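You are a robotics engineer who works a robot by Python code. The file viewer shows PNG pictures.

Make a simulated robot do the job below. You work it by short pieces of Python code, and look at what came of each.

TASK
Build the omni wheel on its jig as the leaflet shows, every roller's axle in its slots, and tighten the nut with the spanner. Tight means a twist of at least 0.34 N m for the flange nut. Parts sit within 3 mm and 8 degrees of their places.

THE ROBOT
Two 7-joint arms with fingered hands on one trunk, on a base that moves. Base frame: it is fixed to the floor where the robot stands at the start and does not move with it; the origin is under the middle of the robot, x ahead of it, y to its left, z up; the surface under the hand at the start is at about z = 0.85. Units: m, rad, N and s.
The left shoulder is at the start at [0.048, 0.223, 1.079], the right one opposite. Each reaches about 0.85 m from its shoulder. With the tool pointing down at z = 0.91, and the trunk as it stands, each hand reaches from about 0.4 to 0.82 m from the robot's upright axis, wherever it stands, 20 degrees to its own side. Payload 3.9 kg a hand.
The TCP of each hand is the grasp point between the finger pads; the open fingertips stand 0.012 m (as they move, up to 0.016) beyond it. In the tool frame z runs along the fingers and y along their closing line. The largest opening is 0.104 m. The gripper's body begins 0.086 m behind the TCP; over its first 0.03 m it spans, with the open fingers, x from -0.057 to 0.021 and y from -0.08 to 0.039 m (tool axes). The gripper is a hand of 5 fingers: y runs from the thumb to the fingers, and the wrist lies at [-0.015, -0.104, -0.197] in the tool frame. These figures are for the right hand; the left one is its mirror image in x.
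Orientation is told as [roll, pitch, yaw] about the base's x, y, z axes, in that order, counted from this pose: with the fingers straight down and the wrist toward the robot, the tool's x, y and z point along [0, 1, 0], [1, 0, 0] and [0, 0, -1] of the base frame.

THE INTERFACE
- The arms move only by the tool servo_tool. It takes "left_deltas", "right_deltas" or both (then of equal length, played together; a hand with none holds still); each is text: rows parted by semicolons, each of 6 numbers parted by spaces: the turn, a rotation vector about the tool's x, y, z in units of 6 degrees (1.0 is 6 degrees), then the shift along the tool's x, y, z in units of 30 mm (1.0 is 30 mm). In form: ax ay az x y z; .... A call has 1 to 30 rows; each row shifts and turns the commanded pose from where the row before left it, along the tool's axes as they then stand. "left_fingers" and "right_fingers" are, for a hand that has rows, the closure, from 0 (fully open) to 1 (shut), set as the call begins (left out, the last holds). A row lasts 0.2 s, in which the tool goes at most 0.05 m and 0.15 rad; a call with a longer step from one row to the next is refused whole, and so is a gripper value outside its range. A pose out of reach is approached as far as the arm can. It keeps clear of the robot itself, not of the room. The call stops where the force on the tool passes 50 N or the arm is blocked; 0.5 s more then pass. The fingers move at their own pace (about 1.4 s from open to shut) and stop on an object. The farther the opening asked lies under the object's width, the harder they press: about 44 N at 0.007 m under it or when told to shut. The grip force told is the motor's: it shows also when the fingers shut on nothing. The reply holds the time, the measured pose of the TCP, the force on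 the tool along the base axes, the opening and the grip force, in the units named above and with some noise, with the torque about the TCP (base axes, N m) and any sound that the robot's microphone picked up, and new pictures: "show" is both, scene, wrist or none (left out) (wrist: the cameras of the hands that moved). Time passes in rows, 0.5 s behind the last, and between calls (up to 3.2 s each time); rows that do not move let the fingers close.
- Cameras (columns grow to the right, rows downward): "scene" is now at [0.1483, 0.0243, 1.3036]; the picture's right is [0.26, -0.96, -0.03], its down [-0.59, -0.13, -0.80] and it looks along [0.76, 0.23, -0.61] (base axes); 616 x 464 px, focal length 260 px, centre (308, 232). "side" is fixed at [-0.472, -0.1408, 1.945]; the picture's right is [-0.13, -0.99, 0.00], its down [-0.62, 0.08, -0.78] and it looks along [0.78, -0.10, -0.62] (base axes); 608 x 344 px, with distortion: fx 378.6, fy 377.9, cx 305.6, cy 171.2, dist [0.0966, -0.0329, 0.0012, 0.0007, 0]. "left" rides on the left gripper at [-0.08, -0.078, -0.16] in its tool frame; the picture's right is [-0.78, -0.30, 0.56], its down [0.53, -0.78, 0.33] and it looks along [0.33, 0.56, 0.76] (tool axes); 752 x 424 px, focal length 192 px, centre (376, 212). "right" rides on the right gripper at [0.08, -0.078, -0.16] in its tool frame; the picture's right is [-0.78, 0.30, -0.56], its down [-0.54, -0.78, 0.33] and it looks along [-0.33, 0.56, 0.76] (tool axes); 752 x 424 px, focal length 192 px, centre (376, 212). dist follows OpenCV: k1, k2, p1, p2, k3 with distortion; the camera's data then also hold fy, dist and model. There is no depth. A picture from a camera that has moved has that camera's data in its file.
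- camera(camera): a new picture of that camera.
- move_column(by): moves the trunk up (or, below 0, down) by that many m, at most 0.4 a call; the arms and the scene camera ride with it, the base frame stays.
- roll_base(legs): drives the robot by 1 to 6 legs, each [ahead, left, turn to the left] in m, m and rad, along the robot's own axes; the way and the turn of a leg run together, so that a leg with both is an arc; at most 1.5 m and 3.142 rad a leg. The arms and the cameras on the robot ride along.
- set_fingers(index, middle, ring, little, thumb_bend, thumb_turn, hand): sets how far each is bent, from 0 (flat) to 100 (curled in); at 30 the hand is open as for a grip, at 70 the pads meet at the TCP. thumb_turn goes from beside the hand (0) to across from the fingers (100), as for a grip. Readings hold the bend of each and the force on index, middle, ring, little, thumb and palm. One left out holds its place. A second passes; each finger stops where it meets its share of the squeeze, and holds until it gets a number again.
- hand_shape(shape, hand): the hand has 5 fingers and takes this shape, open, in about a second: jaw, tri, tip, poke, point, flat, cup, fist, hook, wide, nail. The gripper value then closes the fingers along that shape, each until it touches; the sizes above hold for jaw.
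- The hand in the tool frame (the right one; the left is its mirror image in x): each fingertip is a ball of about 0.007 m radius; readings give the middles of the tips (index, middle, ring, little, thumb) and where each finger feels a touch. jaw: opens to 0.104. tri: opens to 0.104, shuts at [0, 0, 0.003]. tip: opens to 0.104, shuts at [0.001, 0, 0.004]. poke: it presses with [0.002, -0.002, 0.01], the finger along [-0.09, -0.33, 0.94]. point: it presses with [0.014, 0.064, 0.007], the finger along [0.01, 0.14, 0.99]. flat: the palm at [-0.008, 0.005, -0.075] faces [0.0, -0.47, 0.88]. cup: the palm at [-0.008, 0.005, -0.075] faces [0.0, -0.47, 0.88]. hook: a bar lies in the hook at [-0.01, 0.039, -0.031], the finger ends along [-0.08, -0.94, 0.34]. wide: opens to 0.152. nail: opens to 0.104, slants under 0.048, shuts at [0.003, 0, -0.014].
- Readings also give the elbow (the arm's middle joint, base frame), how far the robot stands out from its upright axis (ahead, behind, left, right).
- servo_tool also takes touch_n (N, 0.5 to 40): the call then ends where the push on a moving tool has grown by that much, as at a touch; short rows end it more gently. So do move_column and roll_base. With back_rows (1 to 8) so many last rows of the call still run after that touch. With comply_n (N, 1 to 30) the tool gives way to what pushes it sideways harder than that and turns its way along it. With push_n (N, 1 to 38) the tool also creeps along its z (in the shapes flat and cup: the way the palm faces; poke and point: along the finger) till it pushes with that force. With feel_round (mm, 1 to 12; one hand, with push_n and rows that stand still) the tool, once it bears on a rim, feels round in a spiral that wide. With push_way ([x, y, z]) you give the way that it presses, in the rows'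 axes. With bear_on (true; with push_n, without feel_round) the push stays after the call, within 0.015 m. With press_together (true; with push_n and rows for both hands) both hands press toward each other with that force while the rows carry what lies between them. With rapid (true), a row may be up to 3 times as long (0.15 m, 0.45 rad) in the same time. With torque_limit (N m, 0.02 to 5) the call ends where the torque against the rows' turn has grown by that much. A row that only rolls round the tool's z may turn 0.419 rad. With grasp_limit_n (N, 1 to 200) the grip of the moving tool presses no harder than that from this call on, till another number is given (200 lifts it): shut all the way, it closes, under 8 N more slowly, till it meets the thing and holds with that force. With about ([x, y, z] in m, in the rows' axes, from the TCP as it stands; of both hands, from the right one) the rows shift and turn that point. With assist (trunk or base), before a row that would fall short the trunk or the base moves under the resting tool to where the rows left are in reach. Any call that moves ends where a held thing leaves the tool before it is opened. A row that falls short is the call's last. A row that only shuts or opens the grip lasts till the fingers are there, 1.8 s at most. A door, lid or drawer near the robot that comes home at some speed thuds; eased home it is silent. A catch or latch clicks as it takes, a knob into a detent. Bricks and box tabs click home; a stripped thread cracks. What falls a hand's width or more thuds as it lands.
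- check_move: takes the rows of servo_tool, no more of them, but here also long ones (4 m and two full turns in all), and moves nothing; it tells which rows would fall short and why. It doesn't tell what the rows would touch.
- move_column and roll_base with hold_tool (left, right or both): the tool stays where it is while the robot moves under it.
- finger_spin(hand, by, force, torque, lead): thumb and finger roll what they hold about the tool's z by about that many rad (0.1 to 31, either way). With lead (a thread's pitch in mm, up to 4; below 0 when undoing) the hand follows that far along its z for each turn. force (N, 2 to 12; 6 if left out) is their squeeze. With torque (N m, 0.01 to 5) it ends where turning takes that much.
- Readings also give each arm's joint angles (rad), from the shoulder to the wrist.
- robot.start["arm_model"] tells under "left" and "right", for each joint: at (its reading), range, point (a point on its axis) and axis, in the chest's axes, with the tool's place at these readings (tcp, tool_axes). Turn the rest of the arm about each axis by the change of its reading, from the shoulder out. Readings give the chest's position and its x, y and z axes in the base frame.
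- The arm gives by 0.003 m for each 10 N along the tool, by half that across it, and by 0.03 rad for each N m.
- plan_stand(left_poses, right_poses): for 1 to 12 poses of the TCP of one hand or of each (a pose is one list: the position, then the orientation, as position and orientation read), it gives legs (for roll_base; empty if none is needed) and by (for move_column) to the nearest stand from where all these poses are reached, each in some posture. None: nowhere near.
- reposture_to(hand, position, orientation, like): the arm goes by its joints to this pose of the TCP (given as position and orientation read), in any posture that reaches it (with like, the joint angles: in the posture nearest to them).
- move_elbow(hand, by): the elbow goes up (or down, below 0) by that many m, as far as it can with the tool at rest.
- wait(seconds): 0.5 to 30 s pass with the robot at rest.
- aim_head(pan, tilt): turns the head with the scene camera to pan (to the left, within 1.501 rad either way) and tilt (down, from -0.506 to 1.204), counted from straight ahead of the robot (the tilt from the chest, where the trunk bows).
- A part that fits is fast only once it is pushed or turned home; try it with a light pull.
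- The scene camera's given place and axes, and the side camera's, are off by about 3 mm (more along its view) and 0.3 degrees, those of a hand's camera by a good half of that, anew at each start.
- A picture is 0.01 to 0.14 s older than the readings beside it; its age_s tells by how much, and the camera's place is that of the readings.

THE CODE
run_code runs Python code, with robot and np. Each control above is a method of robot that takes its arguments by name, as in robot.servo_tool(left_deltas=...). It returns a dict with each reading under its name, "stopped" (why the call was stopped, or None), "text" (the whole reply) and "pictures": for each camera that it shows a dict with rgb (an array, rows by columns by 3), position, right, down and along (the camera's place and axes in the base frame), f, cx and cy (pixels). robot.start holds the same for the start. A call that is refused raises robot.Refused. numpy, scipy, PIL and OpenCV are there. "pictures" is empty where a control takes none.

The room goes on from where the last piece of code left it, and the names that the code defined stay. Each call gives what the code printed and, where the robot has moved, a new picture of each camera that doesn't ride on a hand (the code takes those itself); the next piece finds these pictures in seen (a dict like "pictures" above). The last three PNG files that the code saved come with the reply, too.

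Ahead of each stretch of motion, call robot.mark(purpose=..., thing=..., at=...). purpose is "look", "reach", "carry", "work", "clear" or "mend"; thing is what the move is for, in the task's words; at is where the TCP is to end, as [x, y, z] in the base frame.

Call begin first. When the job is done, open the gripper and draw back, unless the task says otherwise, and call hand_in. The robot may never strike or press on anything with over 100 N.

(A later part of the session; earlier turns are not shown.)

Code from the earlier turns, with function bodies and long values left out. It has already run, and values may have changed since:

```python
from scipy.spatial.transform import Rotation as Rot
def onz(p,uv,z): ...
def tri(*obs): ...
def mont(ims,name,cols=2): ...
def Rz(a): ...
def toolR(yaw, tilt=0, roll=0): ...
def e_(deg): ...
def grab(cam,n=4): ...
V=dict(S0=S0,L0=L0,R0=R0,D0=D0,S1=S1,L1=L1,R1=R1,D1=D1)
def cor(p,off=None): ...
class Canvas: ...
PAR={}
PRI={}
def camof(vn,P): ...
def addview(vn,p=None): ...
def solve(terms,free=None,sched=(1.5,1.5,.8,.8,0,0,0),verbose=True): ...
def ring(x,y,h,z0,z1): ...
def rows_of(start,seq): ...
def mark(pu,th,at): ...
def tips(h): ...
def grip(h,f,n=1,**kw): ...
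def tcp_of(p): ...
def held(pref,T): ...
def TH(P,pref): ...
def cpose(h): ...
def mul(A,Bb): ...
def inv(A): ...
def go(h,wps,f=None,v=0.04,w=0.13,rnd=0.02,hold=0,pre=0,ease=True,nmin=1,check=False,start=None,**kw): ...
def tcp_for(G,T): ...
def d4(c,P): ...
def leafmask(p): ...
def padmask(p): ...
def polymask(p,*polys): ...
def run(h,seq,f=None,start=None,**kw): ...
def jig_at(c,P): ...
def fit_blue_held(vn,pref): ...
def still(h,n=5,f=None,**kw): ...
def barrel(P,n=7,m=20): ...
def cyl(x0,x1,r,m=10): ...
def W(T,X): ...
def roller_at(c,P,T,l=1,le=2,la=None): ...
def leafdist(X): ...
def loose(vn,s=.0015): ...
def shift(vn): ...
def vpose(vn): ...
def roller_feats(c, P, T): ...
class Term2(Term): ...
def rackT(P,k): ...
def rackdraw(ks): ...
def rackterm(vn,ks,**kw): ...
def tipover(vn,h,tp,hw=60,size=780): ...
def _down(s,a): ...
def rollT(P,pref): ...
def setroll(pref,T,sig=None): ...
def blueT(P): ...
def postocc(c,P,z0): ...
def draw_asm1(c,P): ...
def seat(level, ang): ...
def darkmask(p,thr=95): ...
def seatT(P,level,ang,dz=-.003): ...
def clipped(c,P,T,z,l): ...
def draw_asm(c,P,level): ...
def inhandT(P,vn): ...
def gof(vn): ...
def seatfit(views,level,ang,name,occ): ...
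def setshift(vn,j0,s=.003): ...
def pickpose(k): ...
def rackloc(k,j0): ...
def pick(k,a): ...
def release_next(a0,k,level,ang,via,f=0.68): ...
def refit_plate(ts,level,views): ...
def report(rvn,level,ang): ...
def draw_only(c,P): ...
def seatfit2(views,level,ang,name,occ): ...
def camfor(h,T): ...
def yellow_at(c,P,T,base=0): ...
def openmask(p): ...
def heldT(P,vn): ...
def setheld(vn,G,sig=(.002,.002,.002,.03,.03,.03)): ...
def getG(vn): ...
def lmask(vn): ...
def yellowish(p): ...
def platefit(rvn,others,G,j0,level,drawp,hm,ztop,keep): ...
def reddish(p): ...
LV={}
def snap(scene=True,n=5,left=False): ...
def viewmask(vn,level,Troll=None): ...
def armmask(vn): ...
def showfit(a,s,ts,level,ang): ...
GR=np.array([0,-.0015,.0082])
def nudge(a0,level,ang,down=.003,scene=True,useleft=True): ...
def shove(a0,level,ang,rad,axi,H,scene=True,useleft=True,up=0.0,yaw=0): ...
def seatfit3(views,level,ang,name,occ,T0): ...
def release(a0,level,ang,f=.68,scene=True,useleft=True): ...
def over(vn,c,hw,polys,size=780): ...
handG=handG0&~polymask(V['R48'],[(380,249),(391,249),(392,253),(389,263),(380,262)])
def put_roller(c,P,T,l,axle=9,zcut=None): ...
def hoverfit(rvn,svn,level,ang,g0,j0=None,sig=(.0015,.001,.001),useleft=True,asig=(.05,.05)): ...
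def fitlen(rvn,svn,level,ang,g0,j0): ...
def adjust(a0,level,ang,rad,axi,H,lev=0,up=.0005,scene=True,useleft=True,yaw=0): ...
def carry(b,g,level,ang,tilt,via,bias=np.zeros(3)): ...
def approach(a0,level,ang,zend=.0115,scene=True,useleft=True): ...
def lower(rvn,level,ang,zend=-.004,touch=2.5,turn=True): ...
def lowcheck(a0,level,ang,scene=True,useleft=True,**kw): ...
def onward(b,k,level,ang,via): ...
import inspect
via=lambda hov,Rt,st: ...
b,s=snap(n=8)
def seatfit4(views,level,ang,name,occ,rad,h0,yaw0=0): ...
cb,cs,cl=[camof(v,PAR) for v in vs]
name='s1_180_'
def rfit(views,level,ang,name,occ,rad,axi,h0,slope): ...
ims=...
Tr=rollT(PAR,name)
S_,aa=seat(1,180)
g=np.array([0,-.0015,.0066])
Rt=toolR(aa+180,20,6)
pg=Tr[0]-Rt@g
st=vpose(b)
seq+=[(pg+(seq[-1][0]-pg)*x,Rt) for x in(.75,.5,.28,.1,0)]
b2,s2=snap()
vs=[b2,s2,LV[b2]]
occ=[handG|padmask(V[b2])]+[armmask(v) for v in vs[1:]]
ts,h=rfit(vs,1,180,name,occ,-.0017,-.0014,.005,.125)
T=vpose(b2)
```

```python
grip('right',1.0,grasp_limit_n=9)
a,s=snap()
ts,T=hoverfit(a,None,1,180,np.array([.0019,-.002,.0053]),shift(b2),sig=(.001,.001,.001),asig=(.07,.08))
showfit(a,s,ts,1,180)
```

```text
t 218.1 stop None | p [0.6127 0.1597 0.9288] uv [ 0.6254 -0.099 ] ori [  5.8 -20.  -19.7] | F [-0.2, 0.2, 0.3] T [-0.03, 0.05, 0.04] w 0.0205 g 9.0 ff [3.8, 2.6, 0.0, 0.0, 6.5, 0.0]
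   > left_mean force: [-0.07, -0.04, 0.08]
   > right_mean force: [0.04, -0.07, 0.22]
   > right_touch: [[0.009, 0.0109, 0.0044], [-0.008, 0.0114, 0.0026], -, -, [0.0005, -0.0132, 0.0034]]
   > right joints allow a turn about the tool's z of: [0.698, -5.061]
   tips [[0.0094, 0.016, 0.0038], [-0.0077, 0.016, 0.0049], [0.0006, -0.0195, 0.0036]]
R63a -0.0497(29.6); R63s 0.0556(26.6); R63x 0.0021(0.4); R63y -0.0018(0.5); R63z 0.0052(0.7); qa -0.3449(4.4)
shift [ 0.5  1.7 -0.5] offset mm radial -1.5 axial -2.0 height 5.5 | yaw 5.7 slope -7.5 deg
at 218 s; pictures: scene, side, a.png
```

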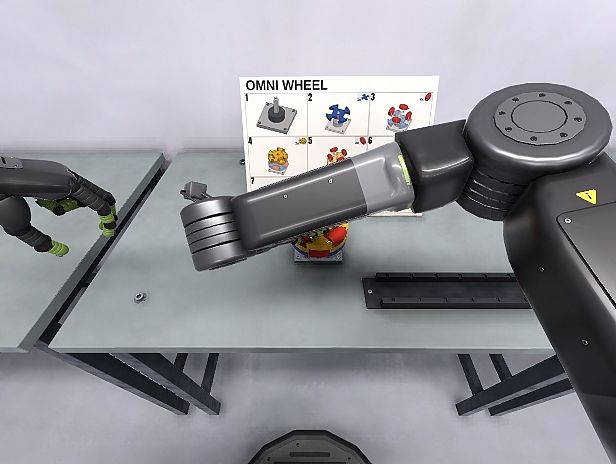

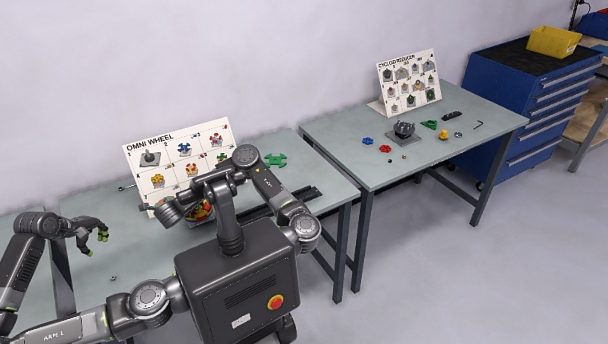

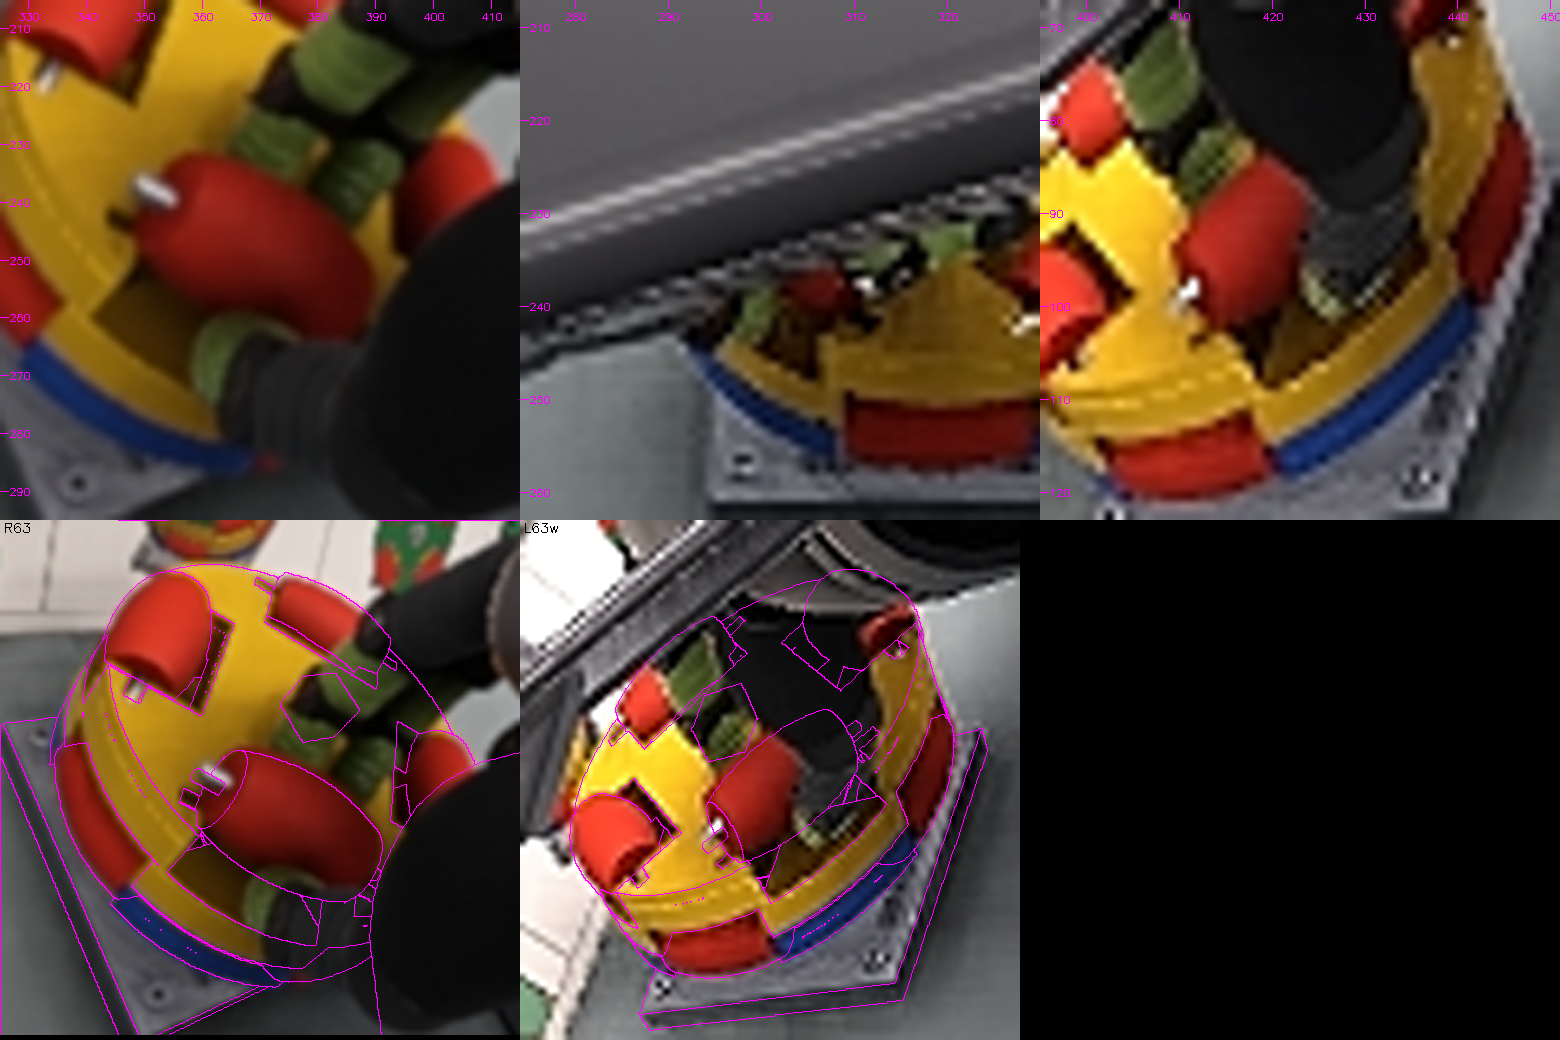

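```python
def align(a0,level,ang,k=.85,zend=-.003,up=.001,scene=False,useleft=True,extra=np.zeros(3)):
    T=inhandT(PAR,a0); S_,aa=seat(level,ang); st=vpose(a0); dlt=S_-T[0]; H=-dlt[2]-zend
    ax=T[1][:,0]*np.sign(T[1][:,0]@e_(aa+90)); w=np.cross(ax,e_(aa+90))*k
    def P(x,z):
        Q=Rot.from_rotvec(w*x).as_matrix(); return (T[0]+Q@(st[0]-T[0])+(np.array([dlt[0],dlt[1],0])+extra)*x+[0,0,z],Q@st[1])
    n=int(np.ceil(H/.0016))
    run('right',[P(.3,up),P(.7,up),P(1,up),P(1,0)]+[P(1,-H*(i+1)/n) for i in range(n)],start=st,touch_n=2.5)
    a,s=snap(); ts,T=hoverfit(a,s if scene else None,level,ang,gof(a0),shift(a0),sig=(.0007,.0005,.0007),useleft=useleft,asig=(.06,.1))
    showfit(a,s,ts,level,ang); return a,s
mark('mend','roller',seat(1,180)[0]-toolR(-20,20)@np.array(gof(a)))
a,s=align(a,1,180,k=.8)
```

```text
t 220.5 stop stopped in row 10 (right hand): the force on the tool changed by as much as was asked; the commanded pose now lies on the row's line, as far along as the tool got | p [0.6115 0.1582 0.9255] uv [ 0.6237 -0.0998] ori [ -0.4 -20.2 -22.1] | F [0.7, 0.4, 0.4] T [0.0, -0.02, -0.03] w 0.0187 g 9.0 ff [5.5, 3.5, 0.0, 0.0, 8.3, 0.1]
   > right_touch: [[0.0103, 0.0128, 0.0048], [-0.0084, 0.0108, 0.0029], -, -, [0.0, -0.0127, 0.0036]]
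   > right joints allow a turn about the tool's z of: [0.873, -4.887]
   > stopped in row 10 (right hand): the force on the tool changed by as much as was asked; the commanded pose now lies on the row's line, as far along as the tool got
   cam [0.6094 0.1584 0.9261] err mm [-1.3 -1.9  6.1] deg [ 0.29 -0.18  0.04] | cam-read [-2.1  0.2  0.6] chest [0.1793, -0.0461, 1.0849]
R64a -0.0296(25.4); R64s 0.0521(21.6); R64x 0.0019(0.4); R64y -0.0015(0.4); R64z 0.0050(0.6); qa -0.3463(4.9)
shift [0.6 2.9 0.7] offset mm radial 0.8 axial -0.5 height 4.0 | yaw 0.1 slope -2.1 deg
at 220 s; pictures: scene, side, a.png
```

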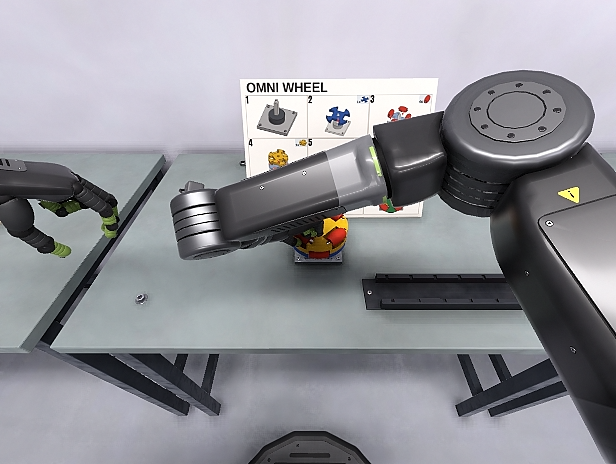

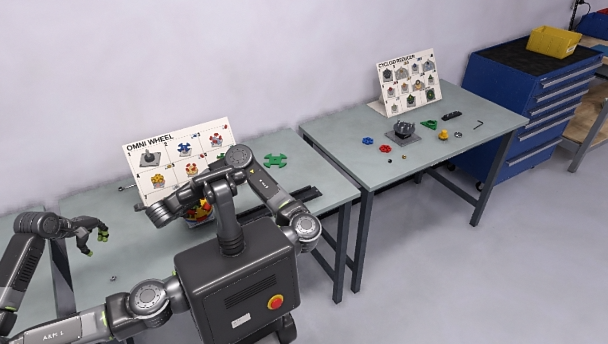

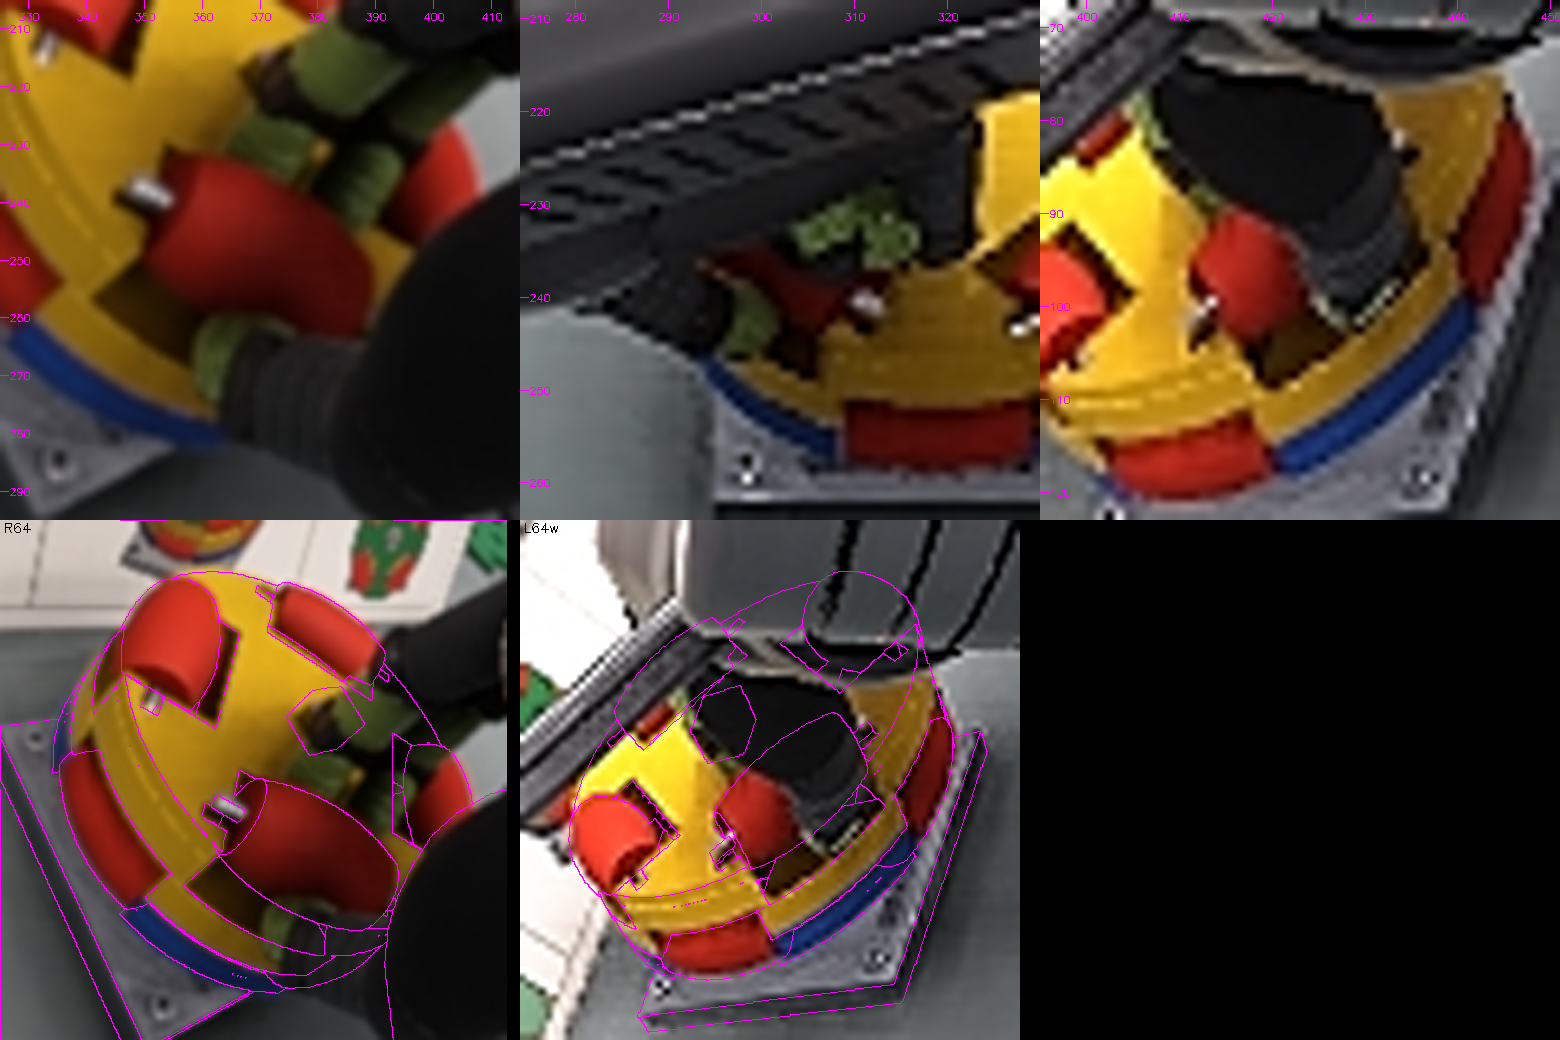

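```python
a,s=lowcheck(a,1,180,scene=False,zend=-.0035)
```

```text
t 221.9 stop stopped in row 4 (right hand): the force on the tool changed by as much as was asked; the commanded pose now lies on the row's line, as far along as the tool got | p [0.6128 0.1585 0.9249] uv [ 0.625  -0.1001] ori [ -1.1 -20.1 -21.7] | F [0.8, -0.1, 1.1] T [-0.03, -0.05, 0.01] w 0.0195 g 8.5 ff [5.8, 3.4, 0.0, 0.0, 8.6, 0.0]
   > right_touch: [[0.0088, 0.0111, 0.0045], [-0.0076, 0.0109, 0.0029], -, -, [-0.0005, -0.0133, 0.003]]
   > right joints allow a turn about the tool's z of: [0.873, -4.712]
   > stopped in row 4 (right hand): the force on the tool changed by as much as was asked; the commanded pose now lies on the row's line, as far along as the tool got
   cam [0.6102 0.1579 0.9251] err mm [-0.5 -2.8  5.9] deg [ 0.26  0.   -0.  ] | cam-read [-2.6 -0.6  0.2] chest [0.1793, -0.046, 1.0849]
R65a -0.0240(24.3); R65s 0.0648(22.4); R65x 0.0020(0.4); R65y -0.0014(0.4); R65z 0.0048(0.6); qa -0.3457(4.8)
shift [1.  2.5 1.2] offset mm radial -0.7 axial -0.1 height 3.7 | yaw -0.0 slope -2.1 deg
at 222 s; pictures: scene, side, a.png
```

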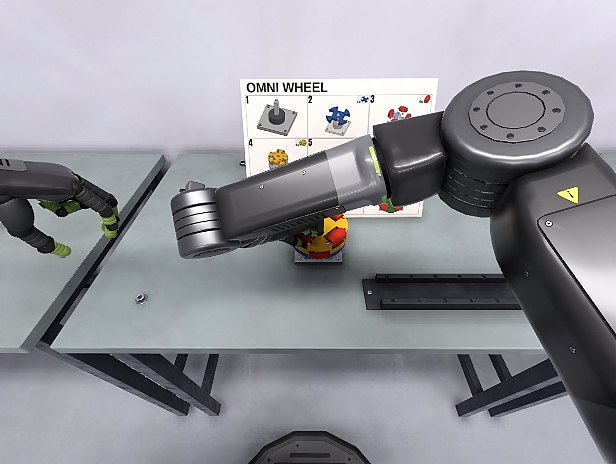

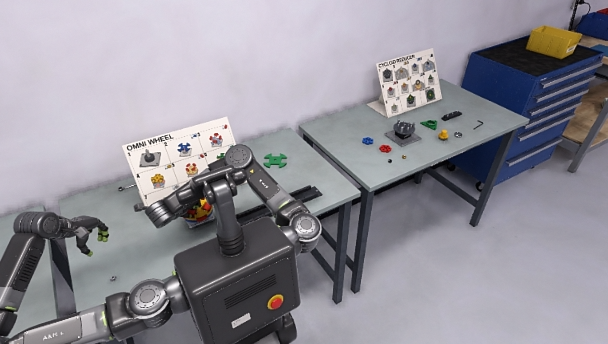

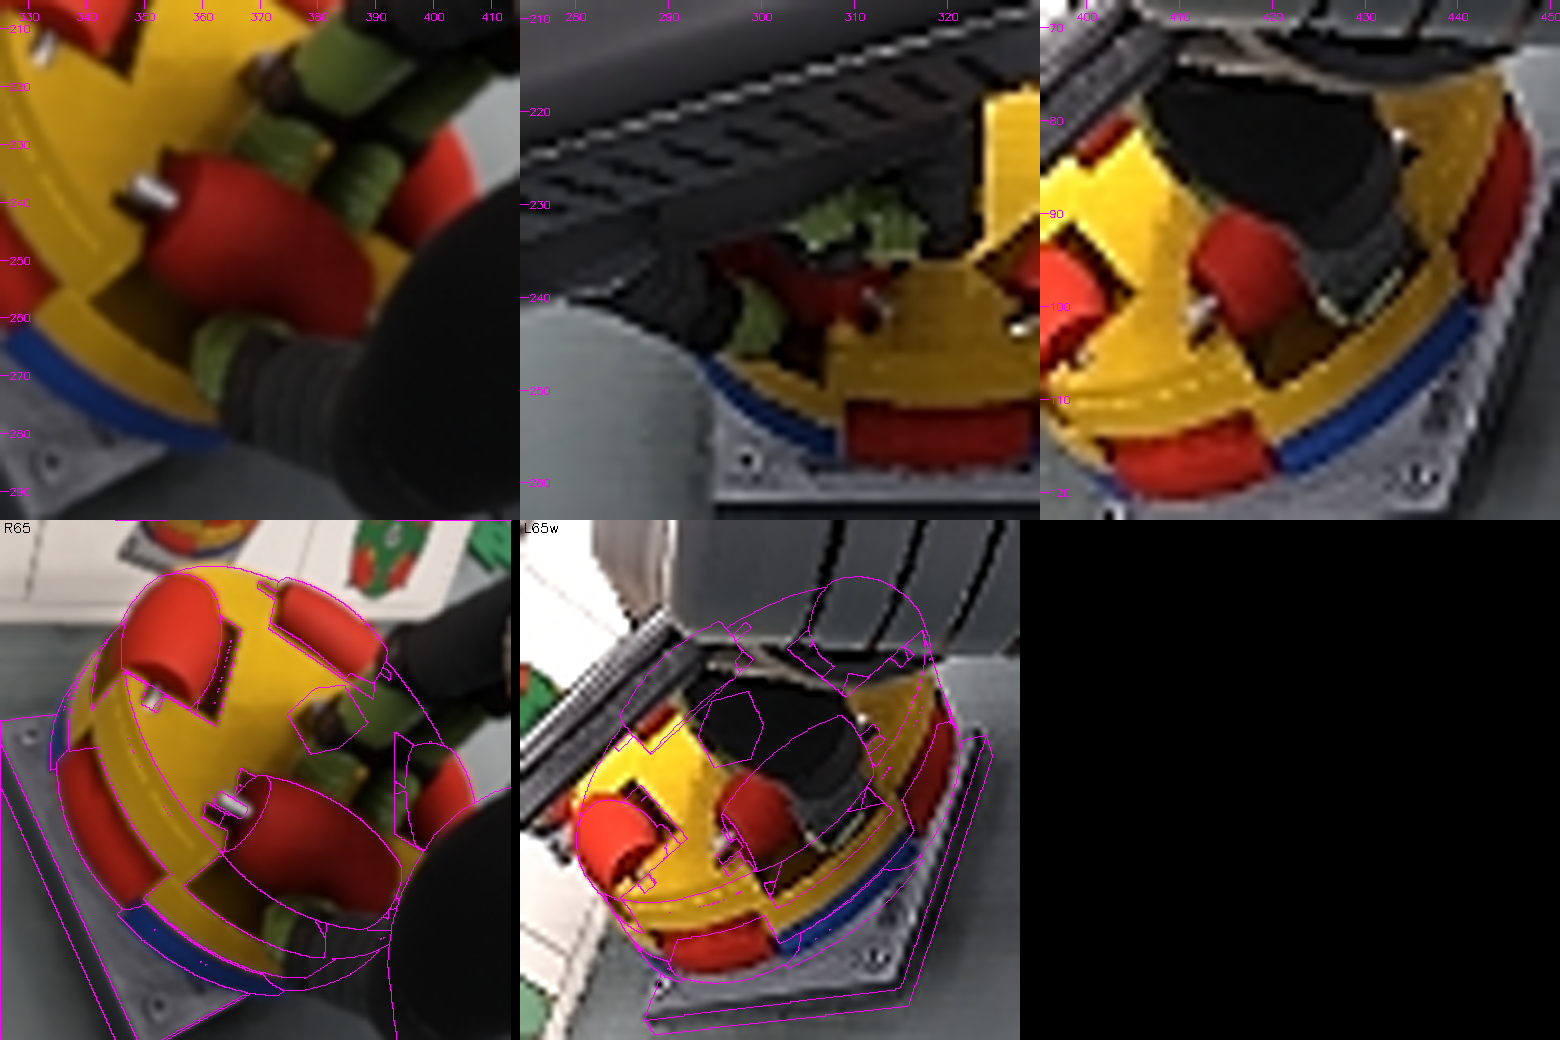

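```python
s65=s; l65=LV[a]
addview('S65b',grab('scene',12)); addview('L65b',grab('left',12))
pts=ring(.656,.146,.064,.877,.93)
for vn,sh in [('S65b',np.zeros(3)),('L65b',shift('L63w'))]:
    setshift(vn,sh,.002)
    t=Term2(vn,lambda c,P:draw_asm(c,P,1),pts,occl=armmask(vn)|viewmask(vn,1,inhandT(PAR,a)),ign=(9,))
    solve([t],free=lambda n:n.startswith(vn+'_j'),sched=(1.2,.6,0,0),verbose=False); print(vn,shift(vn)*1e3)
S_,aa=seat(1,180); T=inhandT(PAR,a)
def slotp(sg): return np.array([S_+sg*x*e_(aa+90)+y*e_(aa) for x,y in [(.0209,-.0022),(.0265,-.0022),(.0265,.0022),(.0209,.0022)]])
def axl(sg,h=0,r=0): return np.array([W(T,np.array([sg*x,0,0]))+[0,0,h]+r*e_(aa) for x in(.02,.025)])
pl=[(slotp(1),(0,255,255)),(slotp(-1),(0,255,255)),(axl(1),(0,255,0)),(axl(-1),(0,255,0))]
V['L65c']=cor(V['L65b']); addview('L65c'); setshift('L65c',shift('L65b'))
mont([over('S65b',S_+.023*e_(aa+90),8,pl,600),over('L65c',S_+.023*e_(aa+90),8,pl,600),over('L65c',S_-.023*e_(aa+90),8,pl,600),over(a,S_-.023*e_(aa+90),12,pl,600)],'a.png',2)
tp=W(vpose(a),tips('right')); print(tp.round(4), ((tp-S_)@np.array([e_(aa),e_(aa+90),[0,0,1]]).T*1e3).round(1))
```

```text
S65b [-0.01107399 -0.14560042  0.42829557]
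L65b [ 0.02999467  1.81629717 -0.39742776]
[[0.6284 0.1631 0.9278]
 [0.6225 0.1466 0.9297]
 [0.5781 0.1482 0.9867]
 [0.5701 0.1387 0.9904]
 [0.5956 0.1673 0.9162]] [[-15.5  -6.6  10.2]
 [-15.5  10.9  12.2]
 [ 26.8  24.5  69.2]
 [ 31.1  36.2  72.9]
 [ 16.8   0.6  -1.3]]
at 222 s; pictures: a.png
```

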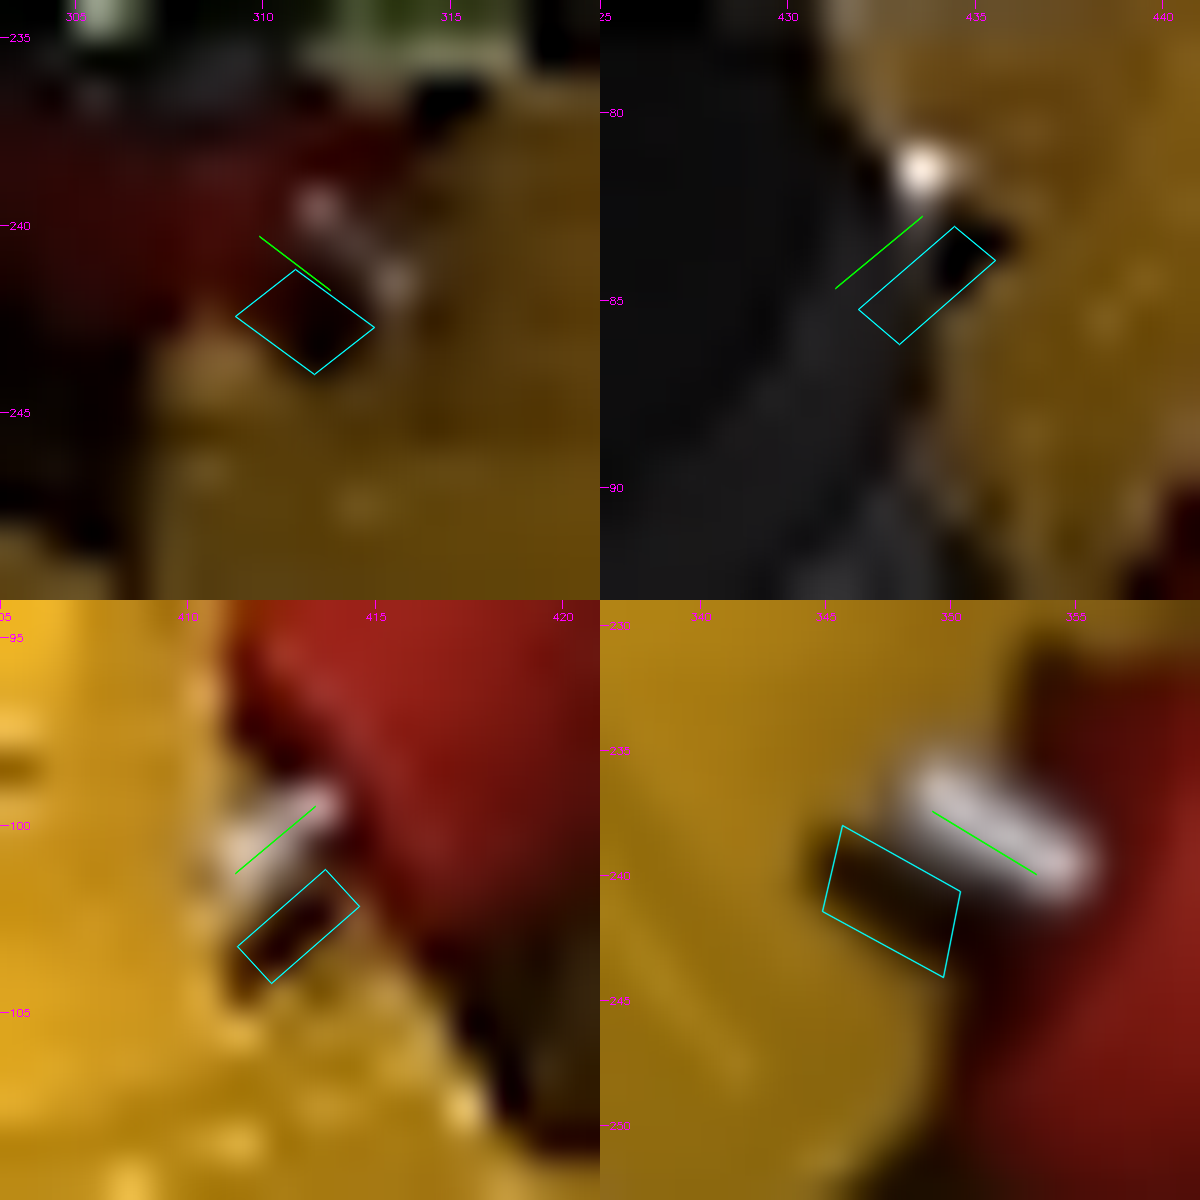

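```python
cb,cs,cl=[camof(v,PAR) for v in (a,'S65b','L65b')]
for nm,obs in [('-end',[(cb,(349.6,236.7)),(cl,(411.5,100.6))]),('+end',[(cs,(313.3,241.5)),(cl,(433.6,81.5))])]:
    X,res=tri(*obs); X=X-S_; print(nm,(X@e_(aa+90)*1e3).round(1),(X@e_(aa)*1e3).round(1),(X[2]*1e3).round(1),res)
for h in (.002,.003,.004):
  for nm,c_,px in [('+S',cs,(313.3,241.5)),('+S',cs,(311.5,239.6)),('+L',cl,(433.6,81.5)),('-R',cb,(349.6,236.7)),('-L',cl,(411.5,100.6))]:
    X=onz(c_,px,S_[2]+h)-S_; print(h,nm,(X@e_(aa+90)*1e3).round(1),(X@e_(aa)*1e3).round(1),end=' | ')
  print()
```

```text
-end -23.9 -3.7 3.0 [[0.3, -0.1], [-0.0, 0.2]]
+end 26.5 -3.1 3.0 [[0.0, -0.1], [0.1, 0.0]]
0.002 +S 26.0 -3.6 | 0.002 +S 20.2 -4.7 | 0.002 +L 26.8 -4.8 | 0.002 -R -23.7 -4.4 | 0.002 -L -23.5 -5.6 | 
0.003 +S 26.6 -2.9 | 0.003 +S 20.8 -4.0 | 0.003 +L 26.4 -3.3 | 0.003 -R -24.2 -3.4 | 0.003 -L -23.7 -4.1 | 
0.004 +S 27.2 -2.3 | 0.004 +S 21.4 -3.4 | 0.004 +L 26.0 -1.9 | 0.004 -R -24.7 -2.4 | 0.004 -L -23.9 -2.7 |
at 222 s; pictures: none, as the robot has not moved
```

```python
PAR[a+'z']=.0066; PAR[a+'y']=-.0005
setshift(LV[a],shift('L65b'))
a,s=adjust(a,1,180,3.1,-.5,H=.006,lev=0,up=.0006,scene=False,useleft=False)
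```

```text
t 223.7 stop stopped in row 6 (right hand): the force on the tool changed by as much as was asked; the commanded pose now lies on the row's line, as far along as the tool got | p [0.608  0.1591 0.9249] uv [ 0.6208 -0.0976] ori [ -1.1 -20.1 -21.7] | F [0.1, 0.1, 1.3] T [-0.01, -0.01, 0.03] w 0.0195 g 8.7 ff [6.2, 3.0, 0.1, 0.1, 8.1, 0.1]
   > right_touch: [[0.0084, 0.0123, 0.0047], [-0.0066, 0.011, 0.0021], -, -, [-0.0003, -0.0133, 0.0029]]
   > right joints allow a turn about the tool's z of: [0.873, -4.538]
   > stopped in row 6 (right hand): the force on the tool changed by as much as was asked; the commanded pose now lies on the row's line, as far along as the tool got
   cam [0.6066 0.1595 0.9255] err mm [-1.8 -2.4  5.2] deg [-0.17 -0.03  0.04] | cam-read [-1.4  0.4  0.6] chest [0.1792, -0.0461, 1.0849]
R66a -0.0308(29.4); R66s 0.0843(28.1); R66x 0.0014(0.5); R66y -0.0005(0.4); R66z 0.0064(0.6); qa -0.3441(4.9)
shift [1.4 2.2 1.1] offset mm radial 1.4 axial 0.3 height 2.8 | yaw 0.7 slope -2.8 deg
at 224 s; pictures: scene, side, a.png
```

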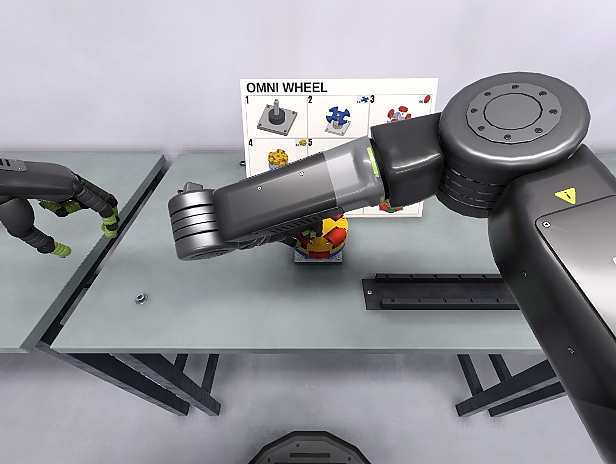

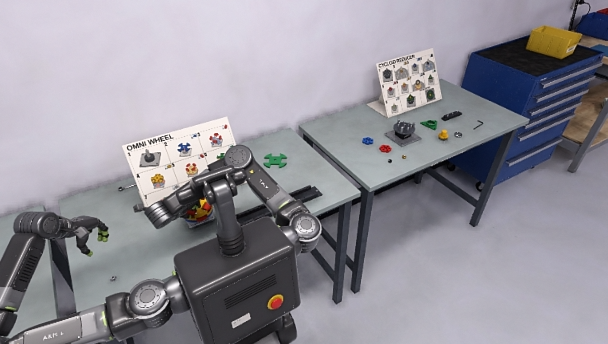

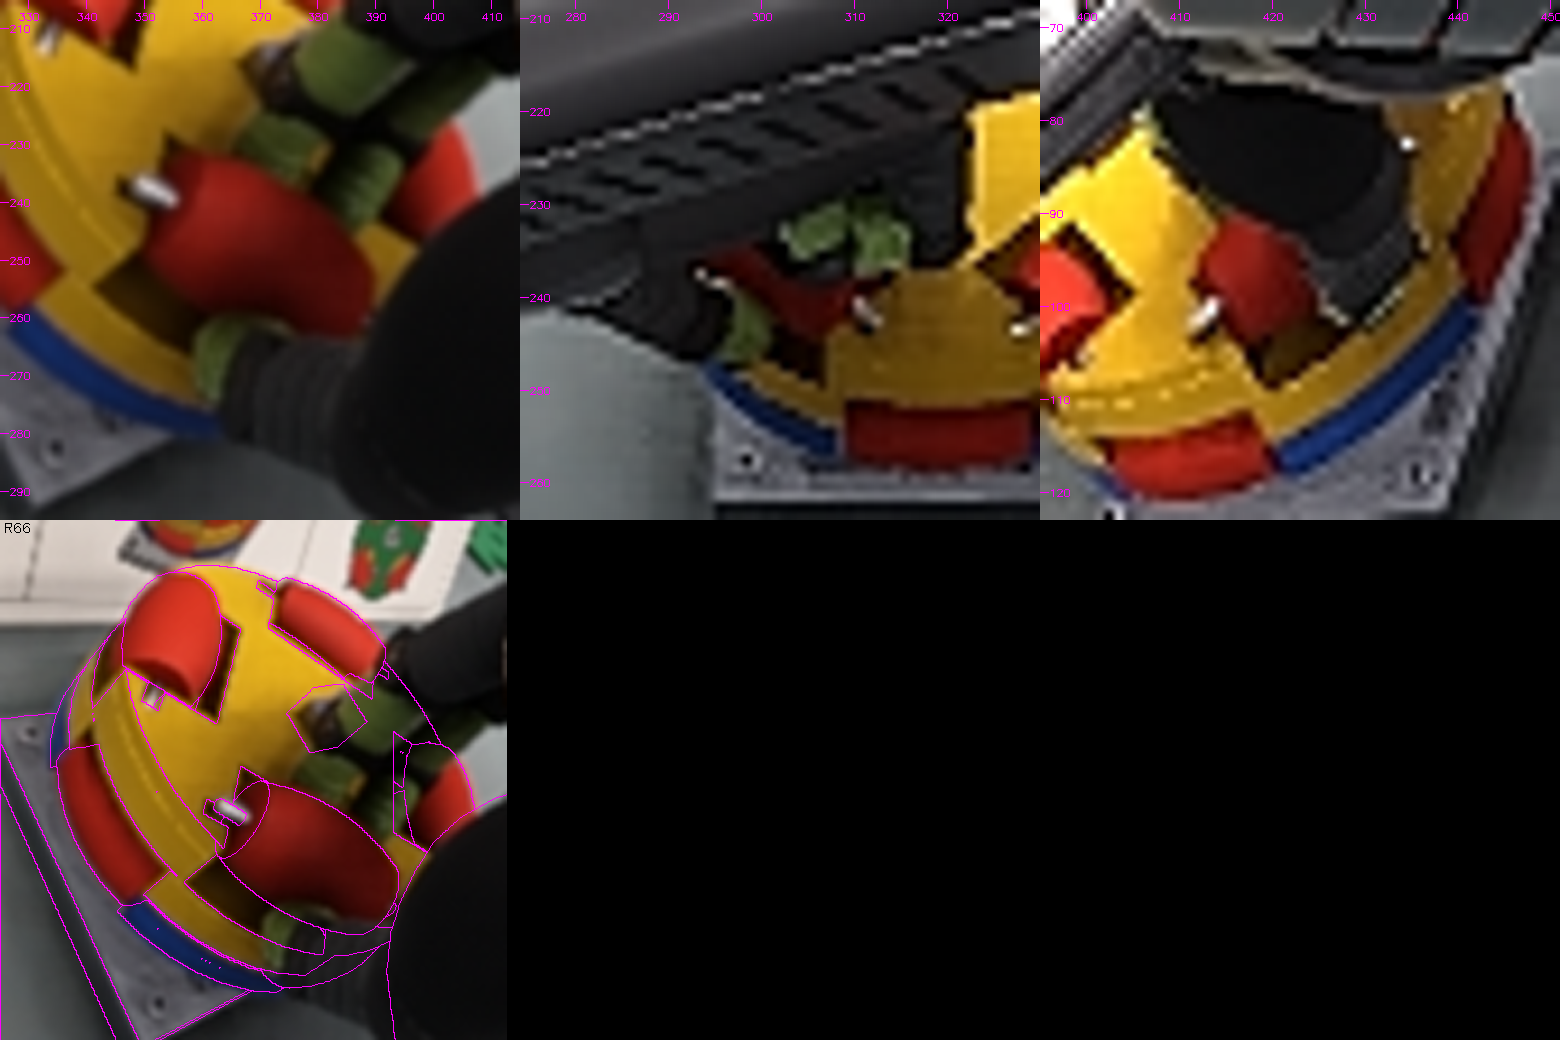

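```python
def closeup(a,tag):
    sv,lv='S'+tag,'L'+tag
    addview(sv,grab('scene',12)); addview(lv,grab('left',12))
    pts=ring(.656,.146,.064,.877,.93)
    for vn,sh in [(sv,shift('S65b')),(lv,shift('L65b'))]:
        setshift(vn,sh,.001)
        t=Term2(vn,lambda c,P:draw_asm(c,P,1),pts,occl=armmask(vn)|viewmask(vn,1,inhandT(PAR,a)),ign=(9,))
        solve([t],free=lambda n:n.startswith(vn+'_j'),sched=(1.2,.6,0,0),verbose=False); print(vn,shift(vn)*1e3)
    S_,aa=seat(1,180)
    def slotp(sg): return np.array([S_+sg*x*e_(aa+90)+y*e_(aa) for x,y in [(.0209,-.0022),(.0275,-.0022),(.0275,.0022),(.0209,.0022)]])
    def axl(sg,h=0,r=0): return np.array([S_+sg*x*e_(aa+90)+[0,0,h]+r*e_(aa) for x in(.02,.026)])
    pl=[(slotp(1),(0,255,255)),(slotp(-1),(0,255,255)),(axl(1,.003),(0,255,0)),(axl(-1,.003),(0,255,0))]
    V[lv+'c']=cor(V[lv]); addview(lv+'c'); setshift(lv+'c',shift(lv))
    mont([over(sv,S_+.023*e_(aa+90),8,pl,600),over(lv+'c',S_+.023*e_(aa+90),8,pl,600),over(lv+'c',S_-.023*e_(aa+90),8,pl,600),over(a,S_-.023*e_(aa+90),12,pl,600)],'a.png',2)
    tp=W(vpose(a),tips('right')); print(((tp-S_)@np.array([e_(aa),e_(aa+90),[0,0,1]]).T*1e3).round(1))
closeup(a,'66b')
```

```text
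S66b [ 0.3296678  -0.07037861  0.23357389]
L66b [ 0.04954504  1.3890078  -0.5484632 ]
[[-13.7  -6.4  10.7]
 [-12.7  11.1   9.9]
 [ 30.3  24.1  69.4]
 [ 34.7  35.7  73.2]
 [ 20.2   0.4  -1.1]]
at 224 s; pictures: a.png
```

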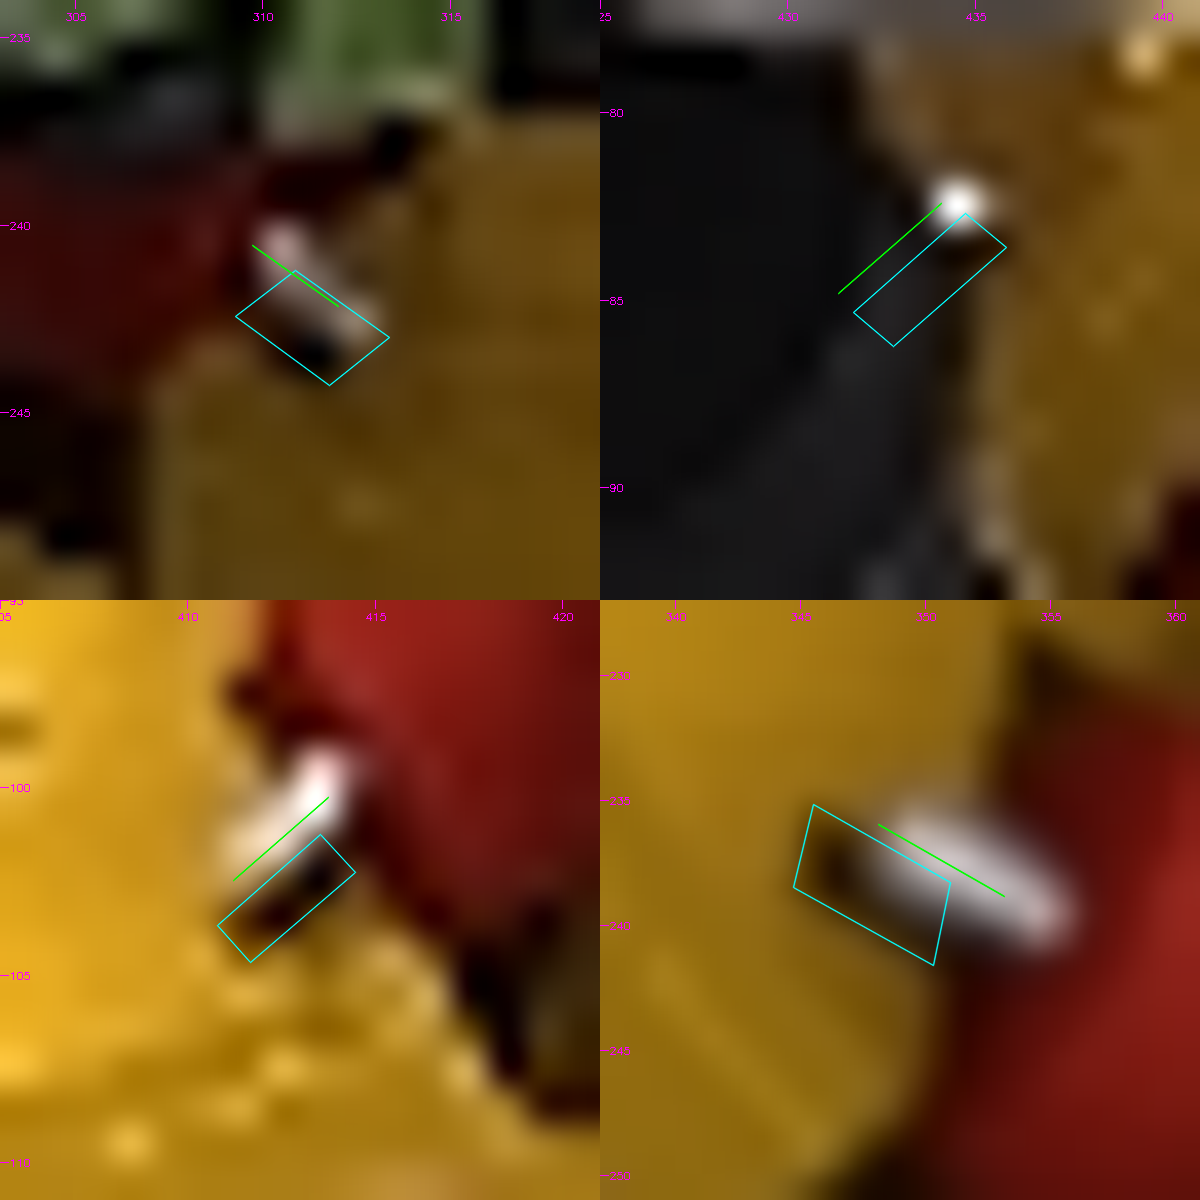

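```python
cb,cs,cl=[camof(v,PAR) for v in (a,'S66b','L66b')]
S_,aa=seat(1,180)
for nm,obs in [('-tip',[(cb,(348.6,236.7)),(cl,(411.3,101.6))]),('-root',[(cb,(355.2,239.8)),(cl,(413.8,99.8))]),('+end',[(cs,(312.6,242.6)),(cl,(434.6,82.4))])]:
    X,res=tri(*obs); X=X-S_; print(nm,(X@e_(aa+90)*1e3).round(1),(X@e_(aa)*1e3).round(1),(X[2]*1e3).round(1),res)
for nm,c_ in zip('RSL',(cb,cs,cl)):
    d=c_['position']-S_; print(nm,(d@np.array([e_(aa+90),e_(aa),[0,0,1]]).T/d[2]).round(2))
print({k:round(PAR[k],4) for k in PAR if len(k)<=3 and not k[0].isupper()})
r=robot.wait(seconds=.5) if False else None
```

```text
-tip -25.7 1.8 5.0 [[0.7, -0.3], [-0.0, 0.4]]
-root -20.0 4.1 7.0 [[-0.3, 0.1], [-0.0, -0.2]]
+end 27.0 -0.6 2.0 [[-0.0, 0.0], [-0.0, -0.0]]
R [-0.68  0.98  1.  ]
S [0.66 0.64 1.  ]
L [-0.28  1.38  1.  ]
{'zt': np.float64(0.848), 'jx': np.float64(0.6559), 'jy': np.float64(0.1462), 'ja': np.float64(0.4273), 'jh': np.float64(0.0502), 'jt': np.float64(0.0085), 'jr': np.float64(0.026), 'jb': np.float64(0.0286), 'jp': 0.006, 'jq': 0.067, 'w': np.float64(0.0209), 'd': np.float64(0.0293), 'hh': np.float64(0.0063), 'bx': np.float64(0.5656), 'by': np.float64(0.4986), 'ba': np.float64(0.7809), 'bt': np.float64(0.0104), 'gx': np.float64(0.9895), 'gy': np.float64(-0.1818), 'ga': np.float64(-0.1309), 'gt': np.float64(0.0072), 'yx': np.float64(0.852), 'yy': np.float64(-0.2893), 'ya': np.float64(-0.2971), 'yt': np.float64(0.0287), 'ym': np.float64(0.0124), 'rho': np.float64(0.047), 'sw': np.float64(0.0024), 'sl': np.float64(0.0277), 'sd': np.float64(0.0047), 'h3x': np.float64(0.5652), 'h3y': np.float64(0.4963), 'h3z': np.float64(0.8489), 'h3a': np.float64(0.7841), 'h3r': np.float64(0.008), 'h3s': np.float64(-0.003), 'h4x': np.float64(0.6557), 'h4y': np.float64(0.1452), 'h4z': np.float64(0.9335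), 'h4a': np.float64(0.4239), 'h4r': np.float64(0.0414), 'h4s': np.float64(0.0128), 'h5x': np.float64(0.6557), 'h5y': np.float64(0.1465), 'h5z': np.float64(0.9216), 'h5a': np.float64(0.4285), 'h5r': np.float64(0.0202), 'h5s': np.float64(0.01), 'h6x': np.float64(0.6559), 'h6y': np.float64(0.1462), 'h6z': np.float64(0.8789), 'h6a': np.float64(0.4238), 'h6r': np.float64(0.0071), 'h6s': np.float64(0.0035), 'r0': np.float64(0.0132), 'r1': np.float64(0.0097), 'hl': 0.0201, 'kx': np.float64(0.5995), 'ky': np.float64(-0.0215), 'kz': np.float64(0.869), 'ka': np.float64(0.4232), 'kp': np.float64(0.0463), 'kt': np.float64(0.001), 'kw': np.float64(0.0214), 'px': np.float64(0.6554), 'py': np.float64(0.1462), 'pz': np.float64(0.8783), 'pa': np.float64(0.4136), 's0x': np.float64(0.6749), 's0y': np.float64(0.1039), 's0z': np.float64(0.8863), 's0a': np.float64(0.4312), 's0s': np.float64(-0.008), 'qx': np.float64(0.6559), 'qy': np.float64(0.1462), 'qz': np.float64(0.8888), 'qa': np.float64(-0.3441)}
at 224 s; pictures: none, as the robot has not moved
```

```python
def adj2(a0,level,ang,rad,axi,H,lev=0,yaw=0,up=.0003,touch=4):
    S_,aa=seat(level,ang); st=vpose(a0); T=inhandT(PAR,a0)
    d=rad*1e-3*e_(aa)+axi*1e-3*e_(aa+90)
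    def P(x,z):
        Q=Rz(np.radians(yaw*x))@Rot.from_rotvec(st[1][:,1]*np.radians(lev*x)).as_matrix(); return (T[0]+Q@(st[0]-T[0])+d*x+[0,0,z],Q@st[1])
    n=int(np.ceil(H/.0012))
    seq=[P(.5,up),P(1,0),P(1,-.0003)]+[P(1,-H*(i+1)/n) for i in range(n)]
    print(robot.check_move(right_deltas=rows_of(st,seq))['text'][:80])
    run('right',seq,start=st,touch_n=touch)
    a,s=snap(); ts,T=hoverfit(a,None,level,ang,gof(a0),shift(a0),sig=(.0007,.0005,.0007),useleft=False,asig=(.05,.15))
    return a,s
a,s=adj2(a,1,180,-.5,-.7,H=.0052,lev=-3,yaw=-1.2)
closeup(a,'67b')
```

```text
every row is in reach
right fingertips at the last pose, as now bent (base frame
t 224.9 stop stopped in row 4 (right hand): the force on the tool changed by as much as was asked; the commanded pose now lies on the row's line, as far along as the tool got | p [0.6099 0.1614 0.9256] uv [ 0.6235 -0.0963] ori [ -4.1 -20.2 -23. ] | F [0.0, 0.5, 2.1] T [0.01, -0.04, 0.05] w 0.0193 g 9.1 ff [7.8, 2.9, 0.0, 0.0, 8.3, 0.0]
   > right_touch: [[0.0094, 0.012, 0.0066], [-0.0081, 0.0108, 0.0025], -, -, [-0.0001, -0.0138, 0.0031]]
   > right joints allow a turn about the tool's z of: [0.524, -4.189]
   > stopped in row 4 (right hand): the force on the tool changed by as much as was asked; the commanded pose now lies on the row's line, as far along as the tool got
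   cam [0.6076 0.1604 0.9252] err mm [-1.3 -2.2  3.8] deg [ 0.2  -0.04 -0.01] | cam-read [-2.3 -1.  -0.4] chest [0.1789, -0.046, 1.0852]
R67a -0.0046(29.8); R67s 0.1027(32.4); R67x 0.0013(0.5); R67y -0.0003(0.4); R67z 0.0062(0.6); qa -0.3629(4.6)
shift [2.2 2.4 0.9] offset mm radial 0.0 axial 0.1 height 2.5 | yaw -1.5 slope -1.7 deg
S67b [ 0.24073027 -0.33537168  0.32940955]
L67b [ 0.38856019 -0.17355104  0.08344571]
[[-14.3  -7.1   9.2]
 [-14.3  10.7  11.9]
 [ 29.3  20.   70. ]
 [ 33.9  31.4  74.3]
 [ 18.9  -0.2  -1.6]]
at 225 s; pictures: scene, side, a.png
```

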